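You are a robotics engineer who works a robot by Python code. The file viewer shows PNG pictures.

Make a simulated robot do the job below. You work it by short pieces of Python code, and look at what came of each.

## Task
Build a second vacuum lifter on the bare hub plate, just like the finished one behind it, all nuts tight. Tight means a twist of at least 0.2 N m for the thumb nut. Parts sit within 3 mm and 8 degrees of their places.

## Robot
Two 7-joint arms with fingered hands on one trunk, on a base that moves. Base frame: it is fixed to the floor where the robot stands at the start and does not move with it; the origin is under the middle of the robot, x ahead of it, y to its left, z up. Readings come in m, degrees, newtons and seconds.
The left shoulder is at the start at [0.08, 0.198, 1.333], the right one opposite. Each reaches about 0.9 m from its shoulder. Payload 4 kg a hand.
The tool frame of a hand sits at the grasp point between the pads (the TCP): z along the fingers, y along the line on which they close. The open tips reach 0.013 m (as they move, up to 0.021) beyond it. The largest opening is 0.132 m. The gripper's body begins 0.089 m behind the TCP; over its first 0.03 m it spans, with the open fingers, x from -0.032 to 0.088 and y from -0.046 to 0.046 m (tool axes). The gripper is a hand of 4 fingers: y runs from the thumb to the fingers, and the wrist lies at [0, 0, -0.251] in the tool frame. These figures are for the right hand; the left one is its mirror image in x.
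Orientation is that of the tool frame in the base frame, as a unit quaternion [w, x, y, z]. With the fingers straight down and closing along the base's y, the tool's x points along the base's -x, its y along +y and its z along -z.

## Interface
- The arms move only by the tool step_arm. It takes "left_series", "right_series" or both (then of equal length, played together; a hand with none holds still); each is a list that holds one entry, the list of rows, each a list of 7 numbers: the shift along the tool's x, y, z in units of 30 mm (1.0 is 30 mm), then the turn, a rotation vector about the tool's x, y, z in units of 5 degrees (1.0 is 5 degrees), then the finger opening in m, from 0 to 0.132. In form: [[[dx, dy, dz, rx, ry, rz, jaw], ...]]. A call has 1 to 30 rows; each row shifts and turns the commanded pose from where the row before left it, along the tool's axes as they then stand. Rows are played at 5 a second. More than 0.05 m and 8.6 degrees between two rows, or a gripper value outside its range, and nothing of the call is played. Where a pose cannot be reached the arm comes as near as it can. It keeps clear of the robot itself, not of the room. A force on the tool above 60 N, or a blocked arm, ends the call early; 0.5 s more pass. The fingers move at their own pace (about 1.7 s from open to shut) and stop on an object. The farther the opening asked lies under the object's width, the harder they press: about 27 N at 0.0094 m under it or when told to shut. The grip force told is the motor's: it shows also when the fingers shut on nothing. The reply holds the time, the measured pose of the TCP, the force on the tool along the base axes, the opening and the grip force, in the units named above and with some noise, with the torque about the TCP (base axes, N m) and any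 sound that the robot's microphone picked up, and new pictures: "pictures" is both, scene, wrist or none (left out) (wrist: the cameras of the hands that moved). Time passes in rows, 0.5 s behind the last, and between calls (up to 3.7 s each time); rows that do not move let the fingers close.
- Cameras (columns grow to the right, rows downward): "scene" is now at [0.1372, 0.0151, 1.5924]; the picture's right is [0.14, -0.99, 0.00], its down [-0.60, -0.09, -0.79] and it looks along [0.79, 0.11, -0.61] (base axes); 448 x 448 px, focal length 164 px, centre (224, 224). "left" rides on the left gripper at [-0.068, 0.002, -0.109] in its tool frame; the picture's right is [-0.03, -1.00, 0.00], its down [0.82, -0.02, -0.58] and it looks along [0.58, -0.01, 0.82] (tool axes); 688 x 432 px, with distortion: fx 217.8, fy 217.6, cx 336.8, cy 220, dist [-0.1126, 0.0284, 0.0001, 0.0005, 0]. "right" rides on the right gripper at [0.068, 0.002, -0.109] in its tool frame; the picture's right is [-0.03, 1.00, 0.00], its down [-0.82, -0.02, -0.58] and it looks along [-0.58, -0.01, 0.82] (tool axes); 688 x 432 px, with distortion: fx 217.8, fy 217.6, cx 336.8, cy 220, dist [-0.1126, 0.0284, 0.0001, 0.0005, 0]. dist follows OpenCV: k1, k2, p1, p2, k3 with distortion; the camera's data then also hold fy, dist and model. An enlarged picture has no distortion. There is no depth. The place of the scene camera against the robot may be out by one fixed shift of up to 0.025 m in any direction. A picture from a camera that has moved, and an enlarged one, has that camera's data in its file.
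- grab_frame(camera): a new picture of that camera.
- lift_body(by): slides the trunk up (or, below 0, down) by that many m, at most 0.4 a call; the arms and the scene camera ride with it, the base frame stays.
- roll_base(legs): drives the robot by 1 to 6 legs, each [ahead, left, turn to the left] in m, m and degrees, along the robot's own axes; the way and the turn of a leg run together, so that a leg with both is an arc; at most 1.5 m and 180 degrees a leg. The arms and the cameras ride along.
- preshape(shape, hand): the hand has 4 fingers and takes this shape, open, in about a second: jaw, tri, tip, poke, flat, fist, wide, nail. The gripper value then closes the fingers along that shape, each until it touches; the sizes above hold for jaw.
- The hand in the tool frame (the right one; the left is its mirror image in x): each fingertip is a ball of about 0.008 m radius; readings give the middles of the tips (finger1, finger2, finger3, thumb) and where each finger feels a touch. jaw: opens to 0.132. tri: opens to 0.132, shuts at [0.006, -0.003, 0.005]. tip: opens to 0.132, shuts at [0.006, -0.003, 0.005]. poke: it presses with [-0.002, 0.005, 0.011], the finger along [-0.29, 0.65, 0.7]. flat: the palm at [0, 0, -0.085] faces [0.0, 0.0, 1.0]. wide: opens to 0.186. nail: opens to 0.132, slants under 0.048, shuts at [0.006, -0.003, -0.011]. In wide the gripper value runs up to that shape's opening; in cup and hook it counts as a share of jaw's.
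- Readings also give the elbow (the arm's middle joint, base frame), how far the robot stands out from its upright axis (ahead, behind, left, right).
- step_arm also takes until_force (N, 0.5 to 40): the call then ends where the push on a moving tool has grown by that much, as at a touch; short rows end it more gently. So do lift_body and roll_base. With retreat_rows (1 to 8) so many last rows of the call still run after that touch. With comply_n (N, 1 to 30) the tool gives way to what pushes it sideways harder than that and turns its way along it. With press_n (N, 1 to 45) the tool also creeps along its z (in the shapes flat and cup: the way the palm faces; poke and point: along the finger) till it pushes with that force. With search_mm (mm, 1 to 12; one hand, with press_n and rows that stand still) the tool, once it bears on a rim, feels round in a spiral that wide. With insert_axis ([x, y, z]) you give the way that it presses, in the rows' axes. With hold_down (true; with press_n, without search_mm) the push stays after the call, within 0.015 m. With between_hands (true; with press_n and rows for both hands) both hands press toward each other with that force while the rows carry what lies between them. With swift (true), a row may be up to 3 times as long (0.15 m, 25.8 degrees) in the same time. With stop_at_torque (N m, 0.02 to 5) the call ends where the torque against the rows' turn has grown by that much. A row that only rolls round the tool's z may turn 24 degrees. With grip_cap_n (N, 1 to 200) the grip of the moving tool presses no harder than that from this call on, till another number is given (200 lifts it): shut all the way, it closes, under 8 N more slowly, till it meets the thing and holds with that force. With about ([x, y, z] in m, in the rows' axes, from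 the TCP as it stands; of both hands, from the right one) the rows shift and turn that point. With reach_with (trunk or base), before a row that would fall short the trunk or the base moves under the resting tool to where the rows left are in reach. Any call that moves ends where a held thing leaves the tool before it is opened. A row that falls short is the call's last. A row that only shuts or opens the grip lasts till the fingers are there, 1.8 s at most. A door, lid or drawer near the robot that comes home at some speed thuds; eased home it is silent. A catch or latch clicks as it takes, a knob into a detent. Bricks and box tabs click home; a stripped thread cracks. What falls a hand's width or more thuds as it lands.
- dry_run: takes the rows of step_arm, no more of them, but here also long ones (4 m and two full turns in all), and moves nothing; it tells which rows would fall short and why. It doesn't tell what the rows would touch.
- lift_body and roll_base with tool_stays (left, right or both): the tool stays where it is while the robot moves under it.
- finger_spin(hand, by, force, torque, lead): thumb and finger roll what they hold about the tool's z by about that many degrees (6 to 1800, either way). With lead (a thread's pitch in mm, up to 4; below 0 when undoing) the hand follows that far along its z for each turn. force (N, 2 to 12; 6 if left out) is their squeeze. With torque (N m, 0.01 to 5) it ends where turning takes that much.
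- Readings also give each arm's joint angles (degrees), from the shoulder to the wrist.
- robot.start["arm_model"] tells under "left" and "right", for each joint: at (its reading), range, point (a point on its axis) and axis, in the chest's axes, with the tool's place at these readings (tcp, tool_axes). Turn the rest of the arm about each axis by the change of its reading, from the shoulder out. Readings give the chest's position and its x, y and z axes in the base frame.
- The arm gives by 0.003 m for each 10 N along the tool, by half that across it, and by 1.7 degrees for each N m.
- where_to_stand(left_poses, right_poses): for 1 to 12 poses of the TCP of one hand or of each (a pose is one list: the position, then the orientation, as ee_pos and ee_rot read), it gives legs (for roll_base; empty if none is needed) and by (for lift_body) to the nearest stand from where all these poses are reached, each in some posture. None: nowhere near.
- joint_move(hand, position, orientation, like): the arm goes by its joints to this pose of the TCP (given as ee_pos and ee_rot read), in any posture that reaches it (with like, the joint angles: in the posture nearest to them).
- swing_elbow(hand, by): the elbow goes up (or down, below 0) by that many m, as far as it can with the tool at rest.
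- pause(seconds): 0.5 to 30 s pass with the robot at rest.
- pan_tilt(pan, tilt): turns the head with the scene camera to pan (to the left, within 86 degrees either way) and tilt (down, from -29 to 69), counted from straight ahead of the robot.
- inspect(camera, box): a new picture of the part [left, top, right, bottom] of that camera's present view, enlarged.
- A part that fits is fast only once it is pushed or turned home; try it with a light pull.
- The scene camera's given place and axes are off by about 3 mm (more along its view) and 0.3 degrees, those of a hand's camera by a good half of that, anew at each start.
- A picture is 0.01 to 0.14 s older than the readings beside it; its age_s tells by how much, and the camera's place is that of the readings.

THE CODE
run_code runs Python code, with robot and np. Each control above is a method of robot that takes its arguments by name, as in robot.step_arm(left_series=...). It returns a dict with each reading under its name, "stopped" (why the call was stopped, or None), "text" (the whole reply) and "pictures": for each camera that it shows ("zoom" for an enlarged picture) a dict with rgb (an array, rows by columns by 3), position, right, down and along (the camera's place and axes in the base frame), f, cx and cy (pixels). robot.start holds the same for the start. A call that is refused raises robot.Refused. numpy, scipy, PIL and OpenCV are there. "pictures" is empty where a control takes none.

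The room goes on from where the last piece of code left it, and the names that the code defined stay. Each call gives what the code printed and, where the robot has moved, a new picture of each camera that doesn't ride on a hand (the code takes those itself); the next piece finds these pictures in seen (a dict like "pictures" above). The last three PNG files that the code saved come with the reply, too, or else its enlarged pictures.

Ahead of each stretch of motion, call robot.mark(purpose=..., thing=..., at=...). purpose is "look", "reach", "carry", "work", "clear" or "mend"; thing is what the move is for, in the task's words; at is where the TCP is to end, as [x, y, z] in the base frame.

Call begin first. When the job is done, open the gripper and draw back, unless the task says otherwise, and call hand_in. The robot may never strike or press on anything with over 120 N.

Request:
begin()

```text
The code runs in /workdir/runs/start0.
t: 0.0
left_ee_pos: [0.4046, 0.2175, 0.9865]
left_ee_rot: [-0.001, 0.0, 1.0, 0.0]
left_ft_force: [-0.5, -0.1, 0.4]
left_ft_torque: [0.02, 0.0, 0.01]
left_opening: 0.1321
left_grasp_force: 0.0
left_shape: jaw
left_fingertips: [[-0.0182, 0.0736, 0.0052], [0.0178, 0.0739, 0.0046], [0.0184, -0.0746, 0.0048], [-0.0185, -0.074, 0.0049]]
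left_joint angles: [3.4, -44.4, 95.1, 65.9, 110.7, 158.6, -162.7]
left_elbow: [0.1158, 0.1985, 1.134]
right_ee_pos: [0.3685, -0.1249, 0.9859]
right_ee_rot: [-0.001, 0.0, 1.0, 0.001]
right_ft_force: [0.2, -0.3, 0.7]
right_ft_torque: [0.02, -0.03, 0.02]
right_opening: 0.1322
right_grasp_force: 0.0
right_shape: jaw
right_fingertips: [[0.0183, 0.0733, 0.0046], [-0.0182, 0.0742, 0.0055], [-0.0173, -0.074, 0.0057], [0.0178, -0.0741, 0.0054]]
right_joint angles: [-14.1, -50.9, 93.3, 75.6, 105.8, 163.9, 29.9]
right_elbow: [0.0889, -0.193, 1.1287]
trunk travel left (down, up): [-0.742, 0.098]
robot x, y, heading: [-0.0002, 0.0028, 0.1]
stands out: [0.499, 0.275, 0.3, 0.295]
chest position: [0.0014, 0.0005, 1.3327]
chest axes: [[1.0, 0.0, -0.0011], [0.0, 1.0, -0.0001], [0.0011, 0.0001, 1.0]]
head pan, tilt: [8.1, 37.4]
at 0 s; pictures: scene
```

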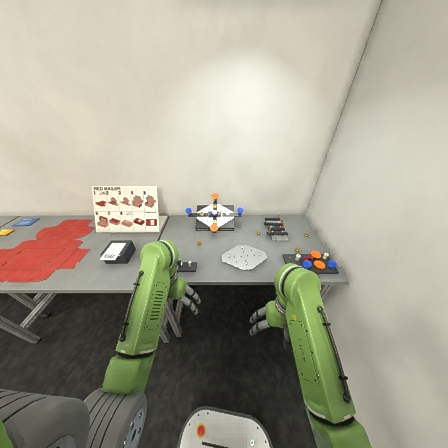

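```python
from PIL import Image
import json
def save(p,name,scale=1):
    im=Image.fromarray(p['rgb'])
    if scale!=1: im=im.resize((im.width*scale,im.height*scale),Image.LANCZOS)
    im.save(name)
r=robot.inspect(camera='scene',box=[160,170,360,300])
print(r['text'])
z=r['pictures']['zoom']; print({k:(v if k!='rgb' else v.shape) for k,v in z.items()})
save(z,'a.png')
r=robot.inspect(camera='scene',box=[178,180,253,240]); save(r['pictures']['zoom'],'b.png')
r=robot.inspect(camera='scene',box=[250,205,345,280]); save(r['pictures']['zoom'],'c.png')
print(robot.start.keys())
print(robot.start['arm_model'])
```

```text
2.24 times; it has an f, cx and cy of its own
{'position': array([0.1372, 0.0151, 1.5924]), 'right': array([ 0.1402, -0.9901,  0.    ]), 'down': array([-0.602 , -0.0852, -0.7939]), 'along': array([ 0.7861,  0.1113, -0.608 ]), 'f': 367.8, 'cx': 143.4, 'cy': 199.4, 'age_s': 0.121, 'rgb': (448, 448, 3)}
dict_keys(['stopped', 'text', 't', 'left_ee_pos', 'left_ee_rot', 'left_ft_force', 'left_ft_torque', 'left_opening', 'left_grasp_force', 'left_shape', 'left_fingertips', 'left_joint angles', 'left_elbow', 'right_ee_pos', 'right_ee_rot', 'right_ft_force', 'right_ft_torque', 'right_opening', 'right_grasp_force', 'right_shape', 'right_fingertips', 'right_joint angles', 'right_elbow', 'trunk travel left (down, up)', 'robot x, y, heading', 'stands out', 'chest position', 'chest axes', 'head pan, tilt', 'pictures', 'arm_model'])
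{'left': {'at': [3.39, -44.41, 95.11, 65.91, 110.71, 158.59, -162.69], 'range': [[-107.0, 107.0], [-66.0, 124.0], [-26.0, 95.0], [2.0, 147.0], [-164.0, 164.0], [-164.0, 164.0], [-172.0, 172.0]], 'point': [[0.0785, 0.1973, 0.1003], [0.0786, 0.1974, 0.0002], [-0.0386, 0.1904, -0.1198], [0.114, 0.1995, -0.1982], [0.2172, 0.2056, -0.1865], [0.4023, 0.2165, -0.0934], [0.4024, 0.2165, -0.1634]], 'axis': [[-0.0011, -0.0001, 1.0], [0.0591, -0.9983, -0.0001], [0.0591, -0.9983, -0.0001], [0.0591, -0.9983, -0.0001], [-0.892, -0.0527, -0.4489], [-0.8272, 0.2577, 0.4993], [-0.0011, -0.0001, 1.0]], 'slides': [False, False, False, False, False, False, False], 'tcp': [0.4026, 0.2166, -0.3447], 'tool_axes': [[-1.0, 0.0001, -0.0011], [0.0001, 1.0, 0.0001], [0.0011, 0.0001, -1.0]]}, 'right': {'at': [-14.1, -50.93, 93.33, 75.65, 105.82, 163.87, 29.93], 'range': [[-107.0, 107.0], [-66.0, 124.0], [-26.0, 95.0], [2.0, 147.0], [-164.0, 164.0], [-164.0, 164.0], [-172.0, 172.0]], 'point': [[0.0785, -0.1977, 0.1002], [0.0786, -0.1977, 0.0002], [-0.0478, -0.2295, -0.1058], [0.088, -0.1954, -0.2054], [0.188, -0.1702, -0.1911], [0.3655, -0.1256, -0.0934], [0.3655, -0.1256, -0.1634]], 'axis': [[0.0011, 0.0001, -1.0], [0.2437, -0.9699, 0.0001], [0.2437, -0.9699, 0.0001], [0.2437, -0.9699, 0.0001], [0.8555, 0.215, 0.4711], [0.7511, 0.4321, -0.4993], [0.0011, 0.0001, -1.0]], 'slides': [False, False, False, False, False, False, False], 'tcp': [0.3657, -0.1256, -0.3447], 'tool_axes': [[-1.0, 0.0, -0.0011], [0.0, 1.0, 0.0001], [0.0011, 0.0001, -1.0]]}}
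at 0 s; pictures: a.png, b.png, c.png
```

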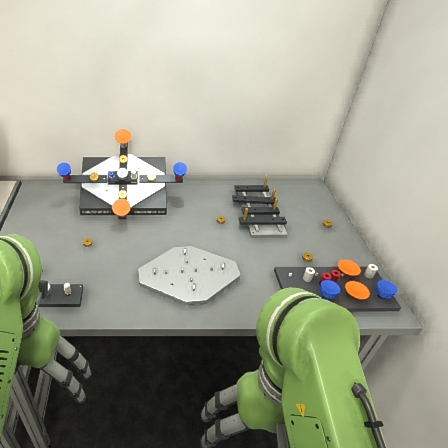

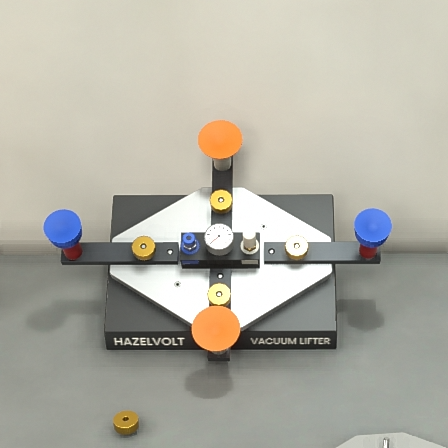

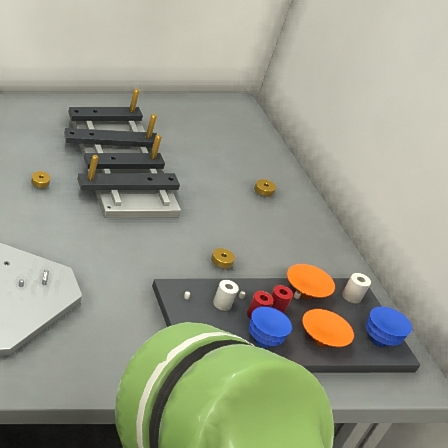

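```python
def zoom(box,name,cam='scene',scale=2):
    r=robot.inspect(camera=cam,box=box); p=r['pictures']['zoom']; save(p,name,scale); return p
Z={}
Z['ref']=zoom([178,180,253,255],'a.png')
Z['hub']=zoom([207,220,282,295],'b.png')
Z['man']=zoom([140,230,215,305],'c.png')
```

```text
at 0 s; pictures: a.png, b.png, c.png
```

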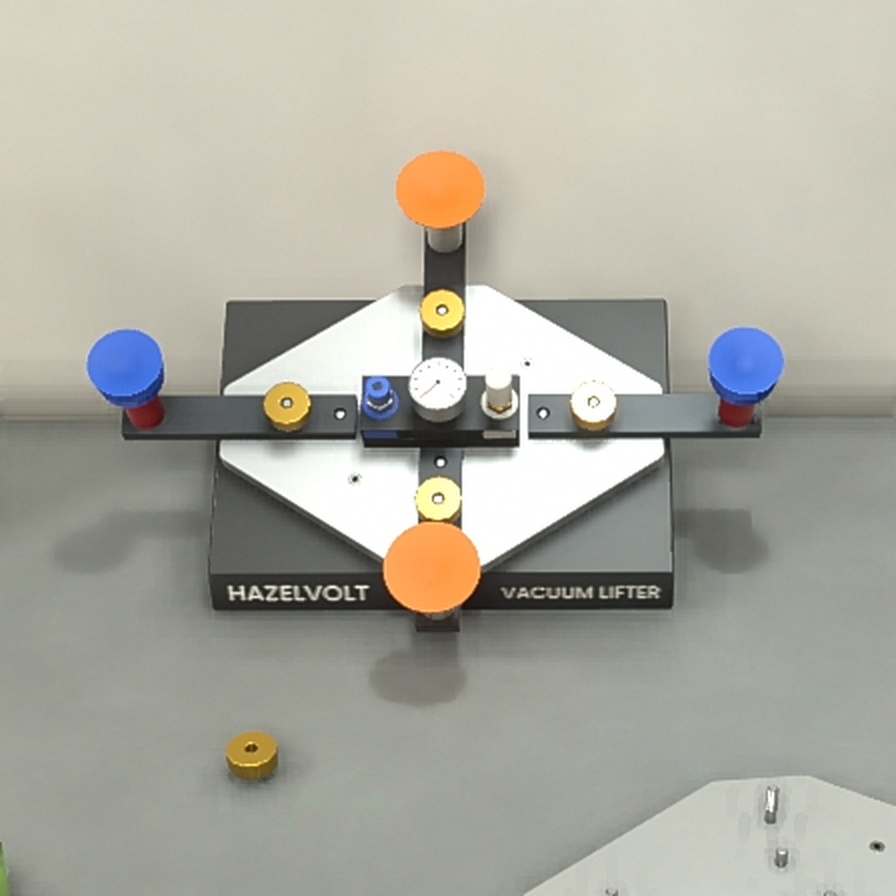

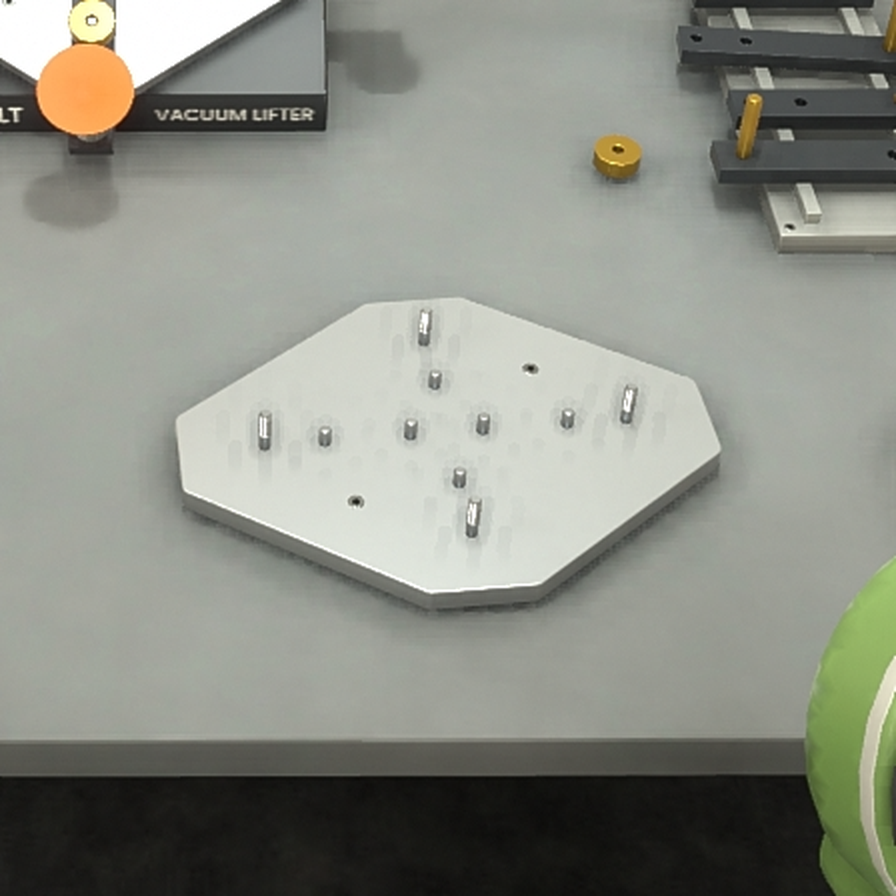

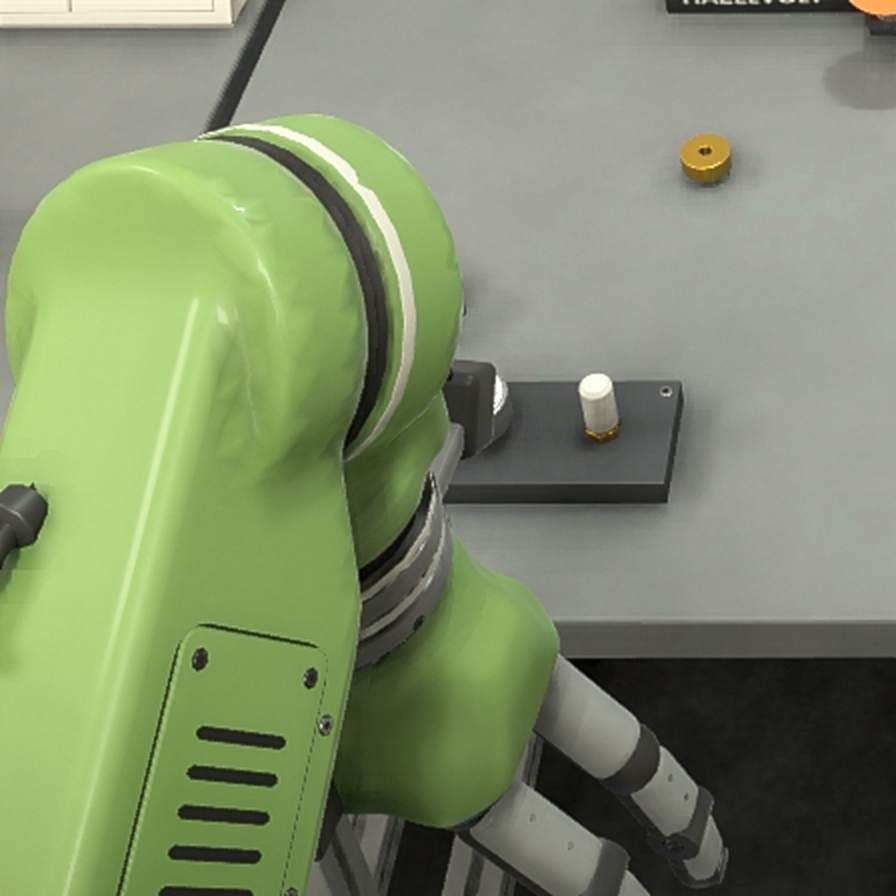

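```python
Z['rack']=zoom([245,195,320,270],'a.png')
Z['tray']=zoom([272,225,347,300],'b.png')
Z['left']=zoom([60,160,210,310],'c.png')
```

```text
at 0 s; pictures: a.png, b.png, c.png
```

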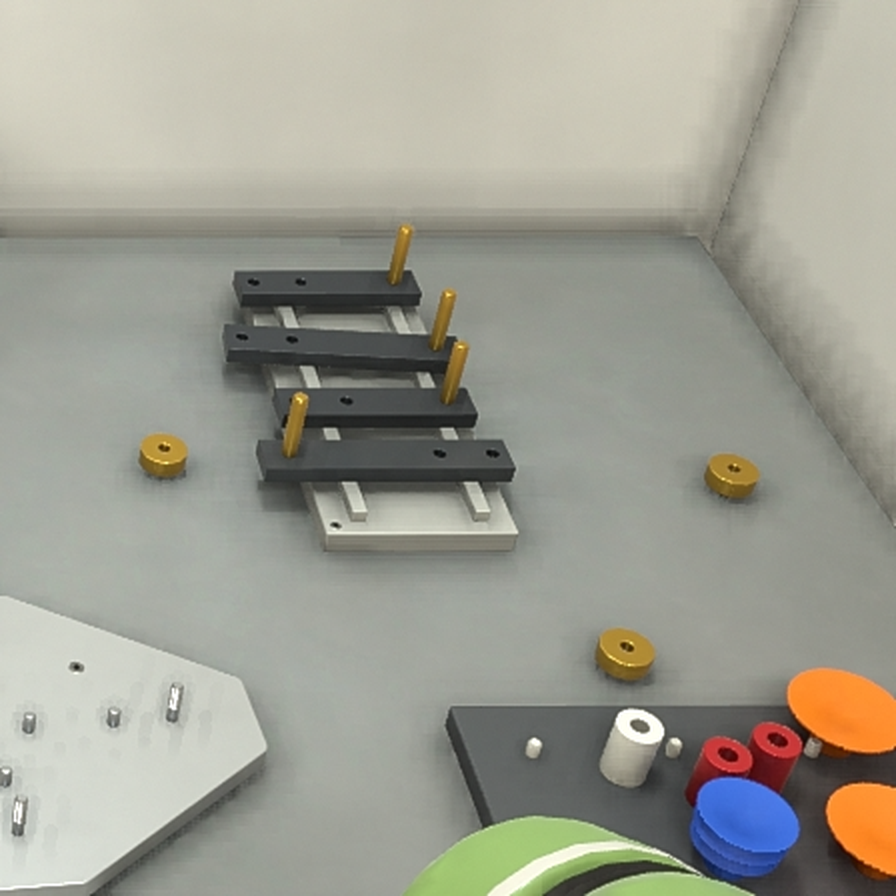

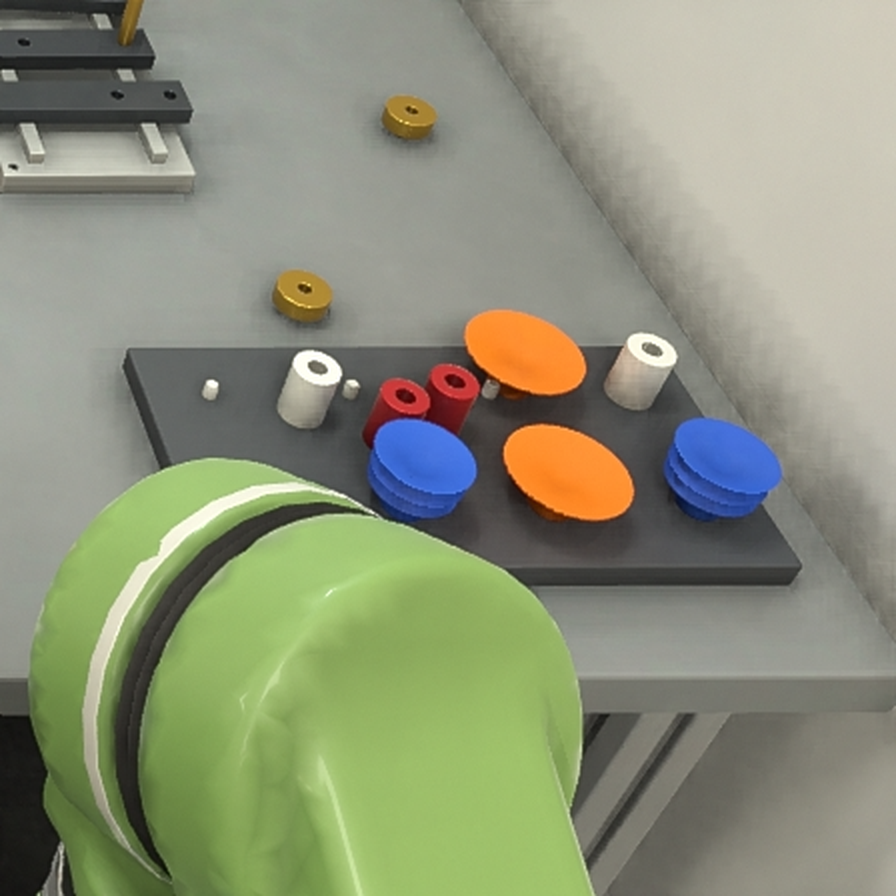

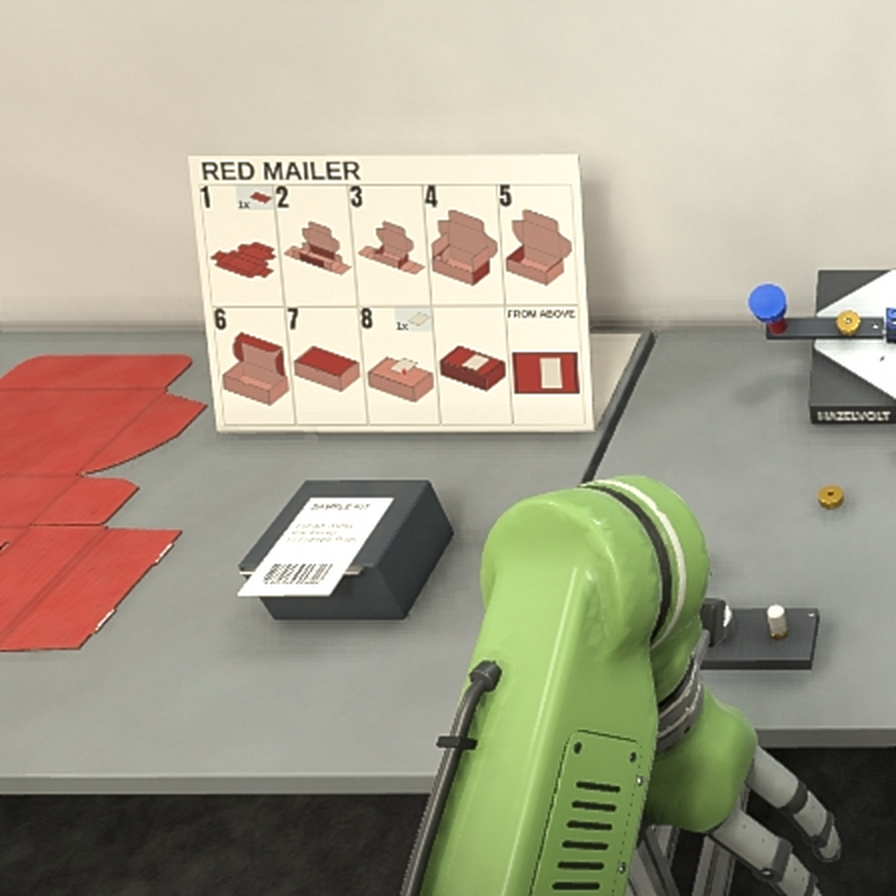

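```python
L0=robot.grab_frame(camera='left')['pictures']['left']; R0=robot.grab_frame(camera='right')['pictures']['right']
save(L0,'a.png',2); save(R0,'b.png',2)
print({k:(v if k!='rgb' else v.shape) for k,v in L0.items()})
print({k:(v if k!='rgb' else v.shape) for k,v in R0.items()})
```

```text
{'position': array([0.472 , 0.2188, 1.0952]), 'right': array([ 0.0272, -0.9996, -0.001 ]), 'down': array([-0.8149, -0.0228,  0.5792]), 'along': array([-0.579 , -0.015 , -0.8152]), 'f': 217.8, 'cx': 336.8, 'cy': 220.0, 'fy': 217.6, 'dist': array([-1.126e-01,  2.840e-02,  1.000e-04,  5.000e-04,  0.000e+00]), 'model': 'radial', 'age_s': 0.107, 'rgb': (432, 688, 3)}
{'position': array([ 0.3001, -0.1252,  1.0965]), 'right': array([ 0.0249,  0.9997, -0.0016]), 'down': array([ 0.8167, -0.0195,  0.5766]), 'along': array([ 0.5764, -0.0157, -0.817 ]), 'f': 217.8, 'cx': 336.8, 'cy': 220.0, 'fy': 217.6, 'dist': array([-1.126e-01,  2.840e-02,  1.000e-04,  5.000e-04,  0.000e+00]), 'model': 'radial', 'age_s': 0.105, 'rgb': (432, 688, 3)}
at 0 s; pictures: a.png, b.png
```

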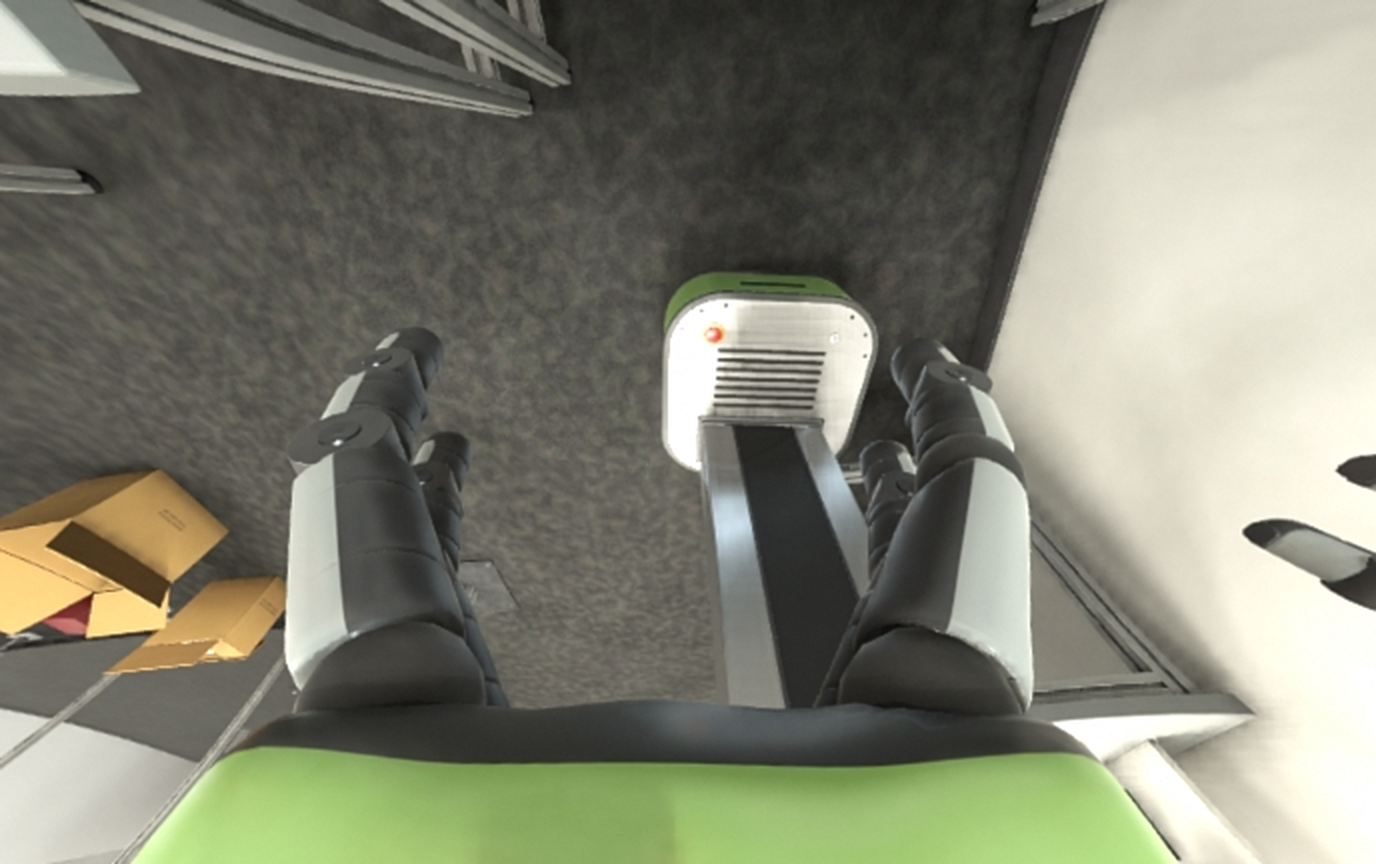

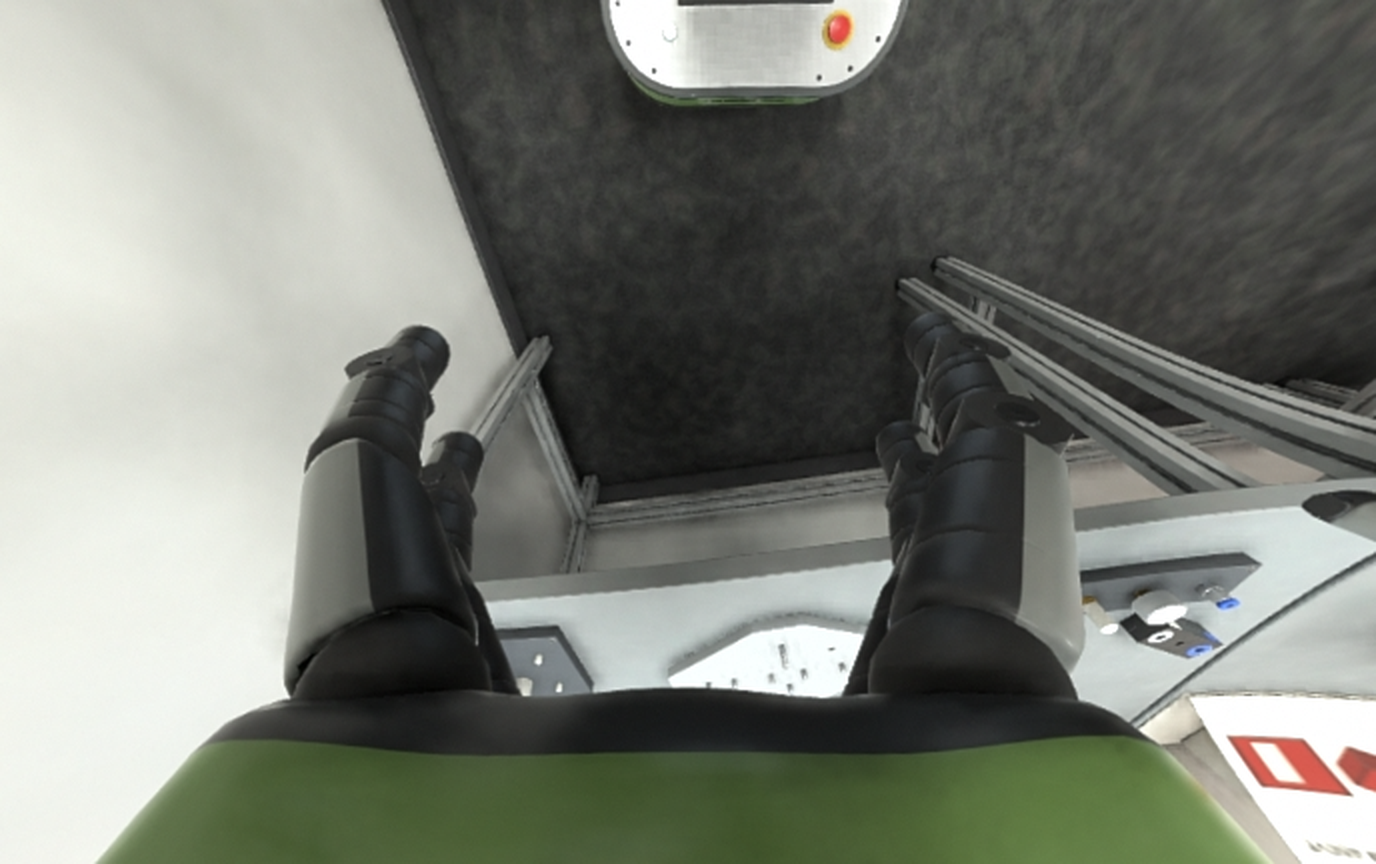

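```python
import cv2
def ray(p,u,v):
    if 'dist' in p and p.get('dist') is not None:
        K=np.array([[p['f'],0,p['cx']],[0,p.get('fy',p['f']),p['cy']],[0,0,1.]])
        xy=cv2.undistortPointsIter(np.array([[[u,v]]],float),K,np.array(p['dist']),None,None,(cv2.TERM_CRITERIA_COUNT|cv2.TERM_CRITERIA_EPS,100,1e-9))[0,0]
    else:
        xy=((u-p['cx'])/p['f'],(v-p['cy'])/p['f'])
    d=p['along']+xy[0]*p['right']+xy[1]*p['down']
    return np.array(p['position'],float),d/np.linalg.norm(d)
def onz(p,u,v,z):
    o,d=ray(p,u,v); return o+d*(z-o[2])/d[2]
def proj(p,X):
    X=np.atleast_2d(X)-p['position']
    c=np.stack([X@p['right'],X@p['down'],X@p['along']],1)
    x=c[:,0]/c[:,2]; y=c[:,1]/c[:,2]
    if p.get('dist') is not None:
        k1,k2,p1,p2,k3=p['dist']; r2=x*x+y*y; s=1+k1*r2+k2*r2*r2+k3*r2**3
        x,y=x*s+2*p1*x*y+p2*(r2+2*x*x), y*s+p1*(r2+2*y*y)+2*p2*x*y
    return np.stack([x*p['f']+p['cx'],y*p.get('fy',p['f'])+p['cy']],1)
def tri(obs):
    A=np.zeros((3,3));b=np.zeros(3);rs=[]
    for p,u,v in obs:
        o,d=ray(p,u,v);M=np.eye(3)-np.outer(d,d);A+=M;b+=M@o;rs.append((o,M))
    X=np.linalg.solve(A,b)
    return X,[float(np.linalg.norm(M@(X-o))) for o,M in rs]
Z['r1']=zoom([530,255,645,345],'a.png','right')
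Z['r2']=zoom([330,290,440,360],'b.png','right')
print({k:(v if k!='rgb' else v.shape) for k,v in Z['r1'].items()})
print({k:(v if k!='rgb' else v.shape) for k,v in Z['r2'].items()})
```

```text
{'position': array([ 0.3001, -0.1252,  1.0965]), 'right': array([ 0.0249,  0.9997, -0.0016]), 'down': array([ 0.8167, -0.0195,  0.5766]), 'along': array([ 0.5764, -0.0157, -0.817 ]), 'f': 921.5, 'cx': -825.9, 'cy': -161.4, 'age_s': 0.105, 'rgb': (433, 688, 3)}
{'position': array([ 0.3001, -0.1252,  1.0965]), 'right': array([ 0.0249,  0.9997, -0.0016]), 'down': array([ 0.8167, -0.0195,  0.5766]), 'along': array([ 0.5764, -0.0157, -0.817 ]), 'f': 1189.9, 'cx': 61.7, 'cy': -387.2, 'age_s': 0.105, 'rgb': (433, 688, 3)}
at 0 s; pictures: a.png, b.png
```

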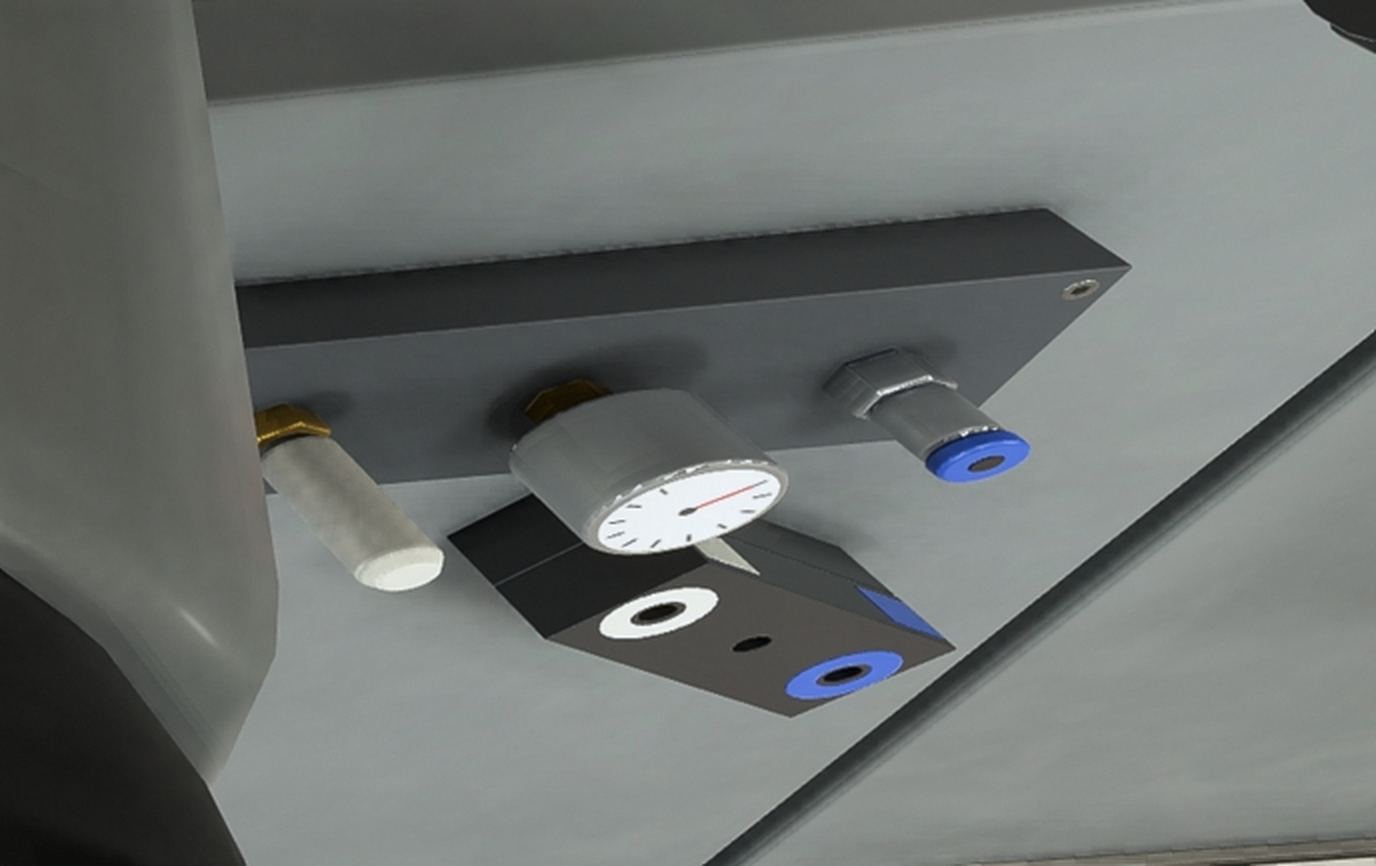

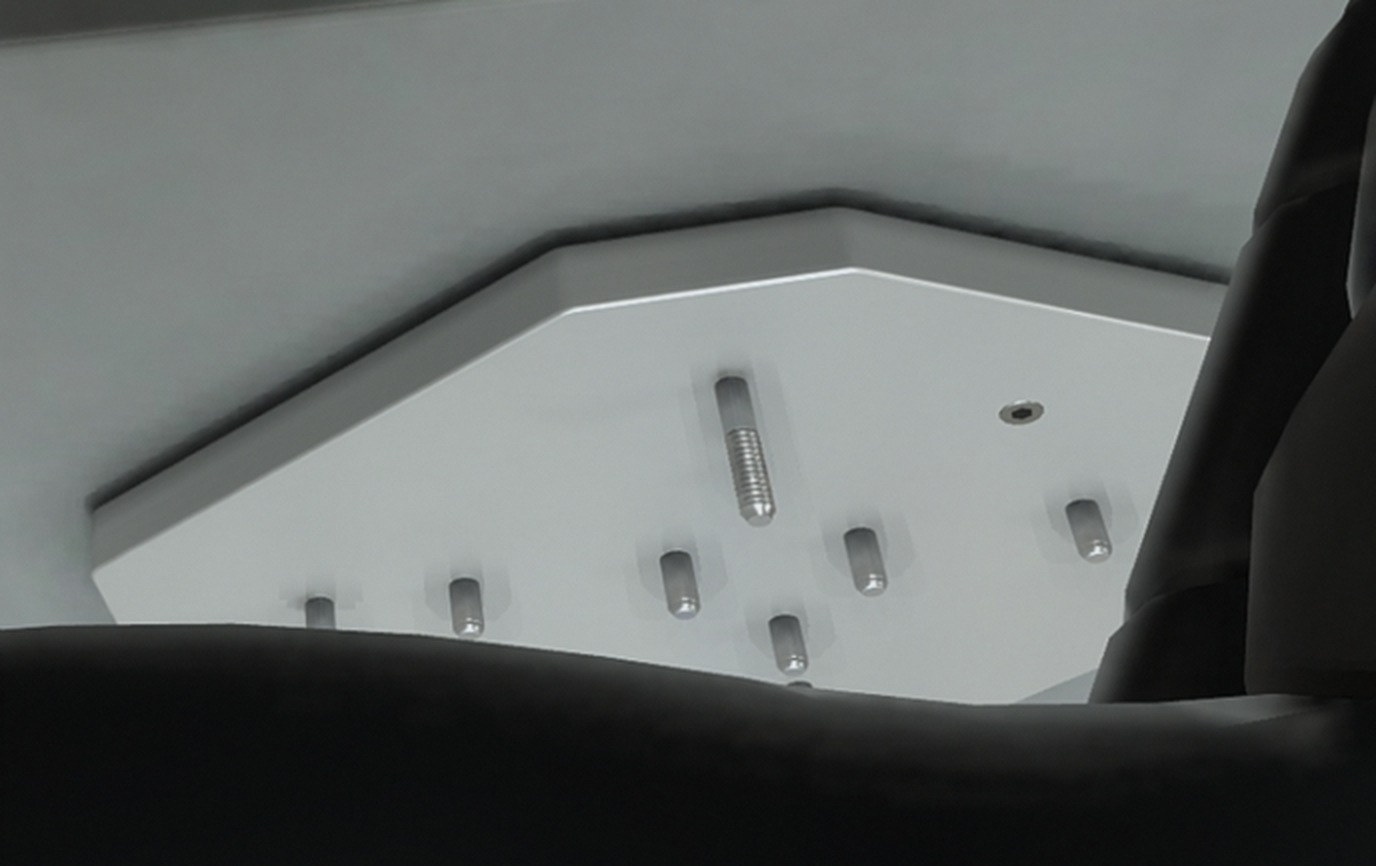

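```python
np.set_printoptions(precision=4,suppress=True)
def h(u,v,s=2): return ((u+0.5)/s-0.5,(v+0.5)/s-0.5)
pts={'screw':[(Z['hub'],*h(356,501)),(Z['r2'],*h(1021,412))],
'cornerFL':[(Z['hub'],*h(433,594)),(Z['r2'],*h(853,269))],
'cornerFR':[(Z['hub'],*h(539,584)),(Z['r2'],*h(568,312))],
'cornerR':[(Z['hub'],*h(720,448)),(Z['r2'],*h(93,574))],
'studF top':[(Z['hub'],*h(475,501)),(Z['r2'],*h(760,518))],
'pinC L top':[(Z['hub'],*h(411,422)),(Z['r2'],*h(873,587))],
'pinC R top':[(Z['hub'],*h(484,417)),(Z['r2'],*h(685,610))],
'sil top':[(Z['man'],*h(596,385)),(Z['r1'],*h(405,574))]}
for k,o in pts.items(): print(k,*tri(o))
```

```text
screw [0.7443 0.0302 0.8605] [0.00196306633008796, 0.001963066330087855]
cornerFL [ 0.6968 -0.0083  0.8599] [0.001985313285873797, 0.0019853132858736505]
cornerFR [ 0.7113 -0.0563  0.8582] [0.001054605005838515, 0.001054605005838425]
cornerR [ 0.8057 -0.1443  0.8577] [0.0002301722695785318, 0.0002301722695786169]
studF top [ 0.7329 -0.0246  0.8844] [0.001067882756159669, 0.001067882756159466]
pinC L top [0.7884 0.0071 0.8708] [0.0014438127433785825, 0.0014438127433786451]
pinC R top [ 0.7973 -0.0281  0.8704] [0.0010852689691587525, 0.0010852689691588412]
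sil top [0.6735 0.2767 0.8986] [0.003464038828922072, 0.0034640388289222082]
at 0 s; pictures: none, as the robot has not moved
```

```python
def P(key,u,v,z): return onz(Z[key],*h(u,v),z)
print('hub pins')
for n,(u,v) in dict(sL=(265,446),pL=(325,443),cL=(411,437),cR=(483,431),pR=(567,426),sR=(626,420),sB=(424,342),pB=(434,387),pF=(459,484),sF=(472,533)).items(): print(n,P('hub',u,v,0.859))
print('nuts',P('man',705,151,0.86),P('rack',164,448,0.86),P('rack',734,468,0.86),P('rack',627,647,0.86))
print('arms')
for n,(u,v) in dict(a1h1=(253,282),a1h2=(301,282),a1p=(396,282),a2h1=(242,337),a2h2=(292,340),a2p=(437,347),a3h2=(347,401),a3p=(450,401),a4p=(290,454),a4h2=(440,454),a4h1=(492,454)).items(): print(n,P('rack',u,v,0.878))
print('tray')
for n,(u,v,z) in dict(w1=(317,367,.89),r1=(405,396,.89),r2=(454,381,.89),w2=(652,349,.89),o1=(525,352,.89),o2=(568,472,.89),b1=(423,457,.895),b2=(727,456,.895),c1=(128,350,.86),c2=(800,567,.86)).items(): print(n,P('tray',u,v,z))
print('table edge',P('hub',0,741,.85),P('hub',800,738,.85),P('tray',890,678,.85),'back corner',P('rack',698,237,.85),P('rack',0,237,.85))
print('wall line', P('rack',896,520,.85))
for n,(u,v,z) in dict(sil=(405,574,.899),gauge=(686,511,.895),fit=(985,463,.89),mw=(659,612,.88),mc=(752,644,.88),mb=(843,674,.88)).items(): print(n,P('r1',u,v,z))
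```

```text
hub pins
sL [0.7747 0.0752 0.859 ]
pL [0.7807 0.0465 0.859 ]
cL [0.7904 0.0052 0.859 ]
cR [ 0.7992 -0.0295  0.859 ]
pR [ 0.8082 -0.0703  0.859 ]
sR [ 0.8162 -0.0991  0.859 ]
sB [0.8553 0.0022 0.859 ]
pB [ 0.8249 -0.0044  0.859 ]
pF [ 0.7643 -0.0191  0.859 ]
sF [ 0.7359 -0.0262  0.859 ]
nuts [0.8682 0.2802 0.86  ] [ 1.0228 -0.1003  0.86  ] [ 1.0505 -0.4206  0.86  ] [ 0.8969 -0.3309  0.86  ]
arms
a1h1 [ 1.1712 -0.1568  0.878 ]
a1h2 [ 1.1754 -0.1865  0.878 ]
a1p [ 1.1838 -0.2454  0.878 ]
a2h1 [ 1.1122 -0.1467  0.878 ]
a2h2 [ 1.1134 -0.1763  0.878 ]
a2p [ 1.1185 -0.2618  0.878 ]
a3h2 [ 1.0583 -0.2033  0.878 ]
a3p [ 1.0667 -0.2623  0.878 ]
a4p [ 1.0057 -0.1671  0.878 ]
a4h2 [ 1.0175 -0.2501  0.878 ]
a4h1 [ 1.0215 -0.2789  0.878 ]
tray
w1 [ 0.8141 -0.3119  0.89  ]
r1 [ 0.8014 -0.3484  0.89  ]
r2 [ 0.8141 -0.3734  0.89  ]
w2 [ 0.8481 -0.4719  0.89  ]
o1 [ 0.8376 -0.4116  0.89  ]
o2 [ 0.7658 -0.4093  0.89  ]
b1 [ 0.761  -0.3449  0.895 ]
b2 [ 0.7806 -0.4793  0.895 ]
c1 [ 0.8414 -0.2356  0.86  ]
c2 [ 0.7518 -0.5127  0.86  ]
table edge [0.6043 0.1688 0.85  ] [ 0.6536 -0.1688  0.85  ] [ 0.7055 -0.5348  0.85  ] back corner [ 1.3066 -0.4626  0.85  ] [1.2408 0.0016 0.85  ]
wall line [ 1.0294 -0.5048  0.85  ]
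sil [0.6674 0.2747 0.899 ]
gauge [0.6528 0.3235 0.895 ]
fit [0.6457 0.381  0.89  ]
mw [0.72   0.3794 0.88  ]
mc [0.7346 0.4101 0.88  ]
mb [0.7487 0.4408 0.88  ]
at 0 s; pictures: none, as the robot has not moved
```

```python
from scipy.spatial.transform import Rotation as Rot
from scipy.optimize import least_squares
S0=robot.start['pictures']['scene']
# base / column
print('estop',tri([(L0,*h(714,334)),(R0,*h(839,29)),(S0,201,430)]))
zb=tri([(L0,*h(714,334)),(R0,*h(839,29)),(S0,201,430)])[0][2]
print('base front',onz(L0,*h(770,295),zb),'col front',onz(L0,*h(700,420),zb),onz(L0,*h(822,422),zb))
print('legs',onz(R0,*h(905,287),0),onz(R0,*h(941,265),0),onz(R0,*h(542,342),0),onz(R0,*h(590,482),0),'wall',onz(R0,*h(405,0),0),onz(R0,*h(530,340),0))
AM=robot.start['arm_model']
def fk(hand,q,pts=False):
    m=AM[hand]; R=np.eye(3); t=np.zeros(3); out=[]
    for i in range(7):
        a=np.array(m['axis'][i]);a=a/np.linalg.norm(a);p=np.array(m['point'][i])
        out.append(R@p+t)
        Ri=Rot.from_rotvec(a*np.radians(q[i]-m['at'][i])).as_matrix()
        t=t+R@(p-Ri@p); R=R@Ri
    tcp=R@np.array(m['tcp'])+t; ax=R@np.array(m['tool_axes']).T
    return (tcp,ax,out) if pts else (tcp,ax)
def Rdown(yaw):  # yaw: direction of tool y, counted from base +y (deg, ccw)
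    return Rot.from_euler('z',yaw,degrees=True).as_matrix()@np.diag([-1.,1,-1])
def quat(R):
    q=Rot.from_matrix(R).as_quat(); return [float(q[3]),float(q[0]),float(q[1]),float(q[2])]
def ik(hand,pos,R,stand,q0=None):
    bx,by,hd,cz=stand; Rb=Rot.from_euler('z',hd,degrees=True).as_matrix()
    p=Rb.T@(np.array(pos)-[bx,by,cz]); Rl=Rb.T@R
    rg=np.array(AM[hand]['range']); q0=np.clip(np.array(AM[hand]['at'] if q0 is None else q0,float),rg[:,0]+1,rg[:,1]-1)
    def f(q):
        t,a=fk(hand,q); return np.r_[(t-p)*1000,Rot.from_matrix(a@Rl.T).as_rotvec()*200,(q-q0)*0.003]
    s=least_squares(f,q0,bounds=(rg[:,0],rg[:,1])); return s.x,np.linalg.norm(s.fun[:6])
TH=8.3
def T2B(u,v,z=None):
    c,s=np.cos(np.radians(TH)),np.sin(np.radians(TH)); return np.array([u*c-v*s,u*s+v*c]+([z] if z is not None else []))
def B2T(p):
    c,s=np.cos(np.radians(TH)),np.sin(np.radians(TH)); return np.array([p[0]*c+p[1]*s,-p[0]*s+p[1]*c]+list(p[2:]))
for yaw in range(-180,180,30):
    q,e=ik('right',[0.8,-0.012,0.87],Rdown(yaw),(*T2B(0.42,-0.15),TH,1.30),q0=[-14,-40,93,60,105,150,np.clip(30-yaw,-170,170)]); print(yaw,q.round(),round(e,1))
for u in (0.40,0.44,0.48):
  for cz in (1.33,1.25,1.18):
    st=(*T2B(u,-0.15),TH,cz)
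    print(u,cz,[round(ik('right',p,Rdown(98),st)[1],1) for p in ([1.178,-0.2,0.873],[1.178,-0.2,0.95],[1.116,-0.205,0.873],[1.05,-0.42,0.855],[0.68,-0.04,0.95],[0.68,-0.04,0.87],[0.78,-0.479,0.88],[0.76,-0.345,0.88],[0.76,-0.345,0.96])])
```

```text
estop (array([0.1433, 0.13  , 0.2541]), [0.0009440892485865419, 0.004905342840872297, 0.005577344146191492])
base front [0.2265 0.0267 0.2541] col front [-0.0661  0.1455  0.2541] [-0.0629 -0.1392  0.2541]
legs [0.6075 0.4551 0.    ] [0.5506 0.536  0.    ] [ 0.74   -0.4943  0.    ] [ 1.236 -0.43   0.   ] wall [ 0.0236 -0.6385  0.    ] [ 0.7329 -0.5262  0.    ]
-180 [-11. -23.  58.  78. 120. 164. 172.] 207.1
-150 [-24. -16.  47.  85. 112. 164. 172.] 118.3
-120 [-34. -13.  43.  88. 107. 164. 172.] 27.7
-90 [-37. -25.  66.  70. 123. 144. 168.] 0.0
-60 [-37. -25.  66.  70. 123. 144. 138.] 0.0
-30 [-37. -25.  66.  70. 123. 144. 108.] 0.0
0 [-37. -25.  66.  70. 123. 144.  78.] 0.0
30 [-37. -25.  66.  70. 123. 144.  48.] 0.0
60 [-37. -25.  66.  70. 123. 144.  18.] 0.0
90 [-37. -25.  66.  70. 123. 144. -12.] 0.0
120 [-37. -25.  66.  70. 123. 144. -42.] 0.0
150 [-37. -25.  66.  70. 123. 144. -72.] 0.0
0.4 1.33 [np.float64(27.8), np.float64(15.1), np.float64(0.0), np.float64(0.0), np.float64(0.0), np.float64(0.0), np.float64(0.0), np.float64(0.0), np.float64(0.0)]
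0.4 1.25 [np.float64(14.8), np.float64(8.3), np.float64(0.0), np.float64(0.0), np.float64(22.8), np.float64(0.0), np.float64(0.0), np.float64(0.0), np.float64(29.3)]
0.4 1.18 [np.float64(8.6), np.float64(7.3), np.float64(0.0), np.float64(0.0), np.float64(60.1), np.float64(17.4), np.float64(21.9), np.float64(23.2), np.float64(69.8)]
0.44 1.33 [np.float64(3.1), np.float64(0.0), np.float64(0.0), np.float64(0.0), np.float64(0.0), np.float64(0.0), np.float64(0.0), np.float64(0.0), np.float64(0.0)]
0.44 1.25 [np.float64(0.0), np.float64(0.0), np.float64(0.0), np.float64(0.0), np.float64(20.9), np.float64(0.0), np.float64(0.0), np.float64(0.0), np.float64(43.3)]
0.44 1.18 [np.float64(0.0), np.float64(0.0), np.float64(0.0), np.float64(0.0), np.float64(60.9), np.float64(15.6), np.float64(23.2), np.float64(37.4), np.float64(82.4)]
0.48 1.33 [np.float64(0.0), np.float64(0.0), np.float64(0.0), np.float64(0.0), np.float64(0.0), np.float64(0.0), np.float64(0.0), np.float64(0.0), np.float64(2.3)]
0.48 1.25 [np.float64(0.0), np.float64(0.0), np.float64(0.0), np.float64(0.0), np.float64(28.1), np.float64(0.0), np.float64(0.0), np.float64(2.3), np.float64(48.9)]
0.48 1.18 [np.float64(0.0), np.float64(0.0), np.float64(0.0), np.float64(0.0), np.float64(68.6), np.float64(21.9), np.float64(22.7), np.float64(43.3), np.float64(87.1)]
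at 0 s; pictures: none, as the robot has not moved
```

```python
print('ref base front',B2T(P('ref',213,608,.85)),B2T(P('ref',672,608,.85)))
# fit pose of the model's hub from its nuts/pins/screws, using the bare hub's geometry
hubpts={'sL':(0,0.09,0.026),'sR':(0,-0.09,0.026),'sB':(0.061,0,0.026),'sF':(-0.061,0,0.026),'pL':(0,0.06,0.011),'pR':(0,-0.06,0.011),'pF':(-0.031,0,0.011)}
pix={'sL':(287,402),'sR':(594,402),'sB':(442,310),'sF':(438,498),'pL':(340,413),'pR':(543,413),'pF':(440,462)}
def f(x):
    R=Rot.from_euler('zy',[0,x[3]],degrees=True).as_matrix(); R=Rot.from_euler('z',x[4],degrees=True).as_matrix()@R
    return np.concatenate([proj(Z['ref'],x[:3]+R@np.array(hubpts[k]))[0]-h(*pix[k]) for k in pix])
s=least_squares(f,[1.05,0.2,0.92,-30,8]); print(s.x,B2T(s.x[:3]),np.abs(s.fun).max())
R=Rot.from_euler('z',s.x[4],degrees=True).as_matrix()@Rot.from_euler('y',s.x[3],degrees=True).as_matrix()
for n,p in dict(front=(-0.12,0,0.06),back=(0.12,0,0.06),left=(0,0.175,0.065),right=(0,-0.175,0.065)).items():
    X=s.x[:3]+R@p; print(n,B2T(X),proj(Z['ref'],X)*2)
print(robot.where_to_stand(right_poses=[[1.178,-0.2,0.873]+quat(Rdown(98)),[0.8,-0.012,0.87]+quat(Rdown(103)),[0.78,-0.479,0.88]+quat(Rdown(8))])['text'])
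```

```text
ref base front [1.0287 0.1904 0.85  ] [ 1.0276 -0.0806  0.85  ]
[  1.0874   0.2146   0.9295 -30.4336   8.079 ] [1.107  0.0554 0.9295] 0.48472846439563
front [0.9731 0.0559 0.9204] [[431.8875 572.8933]]
back [1.1801 0.0551 1.042 ] [[440.926  193.8701]]
left [1.0747 0.2305 0.9855] [[127.4296 371.8374]]
right [ 1.0734 -0.1195  0.9855] [[744.7838 371.6968]]
legs: [[0.6, 0.0, 0.0]]
by: -0.1
at 0 s; pictures: scene
```

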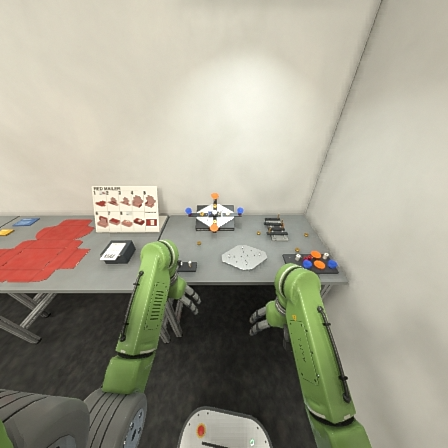

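```python
robot.mark(purpose='reach',thing='hub plate and parts on the table',at=[0.86,-0.15,0.986])
r=robot.roll_base(legs=[[0.470,-0.116,8.3]]); print(r['text'])
r=robot.pan_tilt(pan=0,tilt=66); print(r['text'])
S1=r['pictures']['scene']; save(S1,'a.png',2)
```

```text
t: 3.7
left_ee_pos: [0.8414, 0.2044, 0.9861]
left_ee_rot: [-0.002, -0.08, 0.997, 0.0]
left_ft_force: [0.5, 0.5, 0.0]
left_ft_torque: [0.0, 0.05, -0.02]
left_opening: 0.1321
left_grasp_force: 0.1
left_shape: jaw
left_fingertips: [[-0.0182, 0.0736, 0.0052], [0.0178, 0.0739, 0.0046], [0.0184, -0.0746, 0.0048], [-0.0185, -0.074, 0.0049]]
left_joint angles: [3.4, -44.4, 95.3, 65.6, 110.6, 158.7, -162.8]
left_elbow: [0.5576, 0.1428, 1.136]
right_ee_pos: [0.8608, -0.1375, 0.9867]
right_ee_rot: [-0.001, -0.081, 0.997, -0.001]
right_ft_force: [0.0, -0.4, 0.2]
right_ft_torque: [0.02, -0.02, 0.02]
right_opening: 0.1322
right_grasp_force: 0.1
right_shape: jaw
right_fingertips: [[0.0183, 0.0733, 0.0046], [-0.0182, 0.0742, 0.0055], [-0.0173, -0.074, 0.0057], [0.0178, -0.0741, 0.0054]]
right_joint angles: [-14.1, -50.8, 93.4, 75.4, 105.8, 163.9, 29.9]
right_elbow: [0.5961, -0.252, 1.1263]
trunk travel left (down, up): [-0.742, 0.098]
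robot x, y, heading: [0.4745, -0.0753, 9.4]
stands out: [0.501, 0.275, 0.3, 0.295]
chest position: [0.4797, -0.0742, 1.333]
chest axes: [[0.987, 0.1609, -0.002], [-0.1609, 0.987, 0.0], [0.0019, 0.0003, 1.0]]
head pan, tilt: [8.1, 37.4]
t: 5.0
left_ee_pos: [0.8404, 0.2045, 0.9873]
left_ee_rot: [-0.001, -0.082, 0.997, 0.0]
left_ft_force: [0.0, -0.8, 0.8]
left_ft_torque: [-0.02, -0.04, 0.01]
left_opening: 0.1321
left_grasp_force: 0.0
left_shape: jaw
left_fingertips: [[-0.0182, 0.0736, 0.0052], [0.0178, 0.0739, 0.0046], [0.0184, -0.0746, 0.0048], [-0.0185, -0.074, 0.0049]]
left_joint angles: [3.4, -44.4, 95.3, 65.7, 110.6, 158.7, -162.8]
left_elbow: [0.5576, 0.1428, 1.136]
right_ee_pos: [0.86, -0.1395, 0.9866]
right_ee_rot: [0.0, -0.081, 0.997, -0.001]
right_ft_force: [-0.8, -0.2, 0.4]
right_ft_torque: [0.01, 0.0, -0.01]
right_opening: 0.1322
right_grasp_force: 0.1
right_shape: jaw
right_fingertips: [[0.0183, 0.0733, 0.0046], [-0.0182, 0.0742, 0.0055], [-0.0173, -0.074, 0.0057], [0.0178, -0.0741, 0.0054]]
right_joint angles: [-14.1, -50.9, 93.4, 75.5, 105.8, 163.9, 29.9]
right_elbow: [0.5961, -0.252, 1.1263]
trunk travel left (down, up): [-0.742, 0.098]
robot x, y, heading: [0.4744, -0.0753, 9.4]
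stands out: [0.5, 0.275, 0.3, 0.295]
chest position: [0.4789, -0.0731, 1.3328]
chest axes: [[0.987, 0.1609, -0.0011], [-0.1609, 0.987, -0.0001], [0.0011, 0.0003, 1.0]]
head pan, tilt: [0.0, 66.0]
at 5 s; pictures: scene, a.png
```

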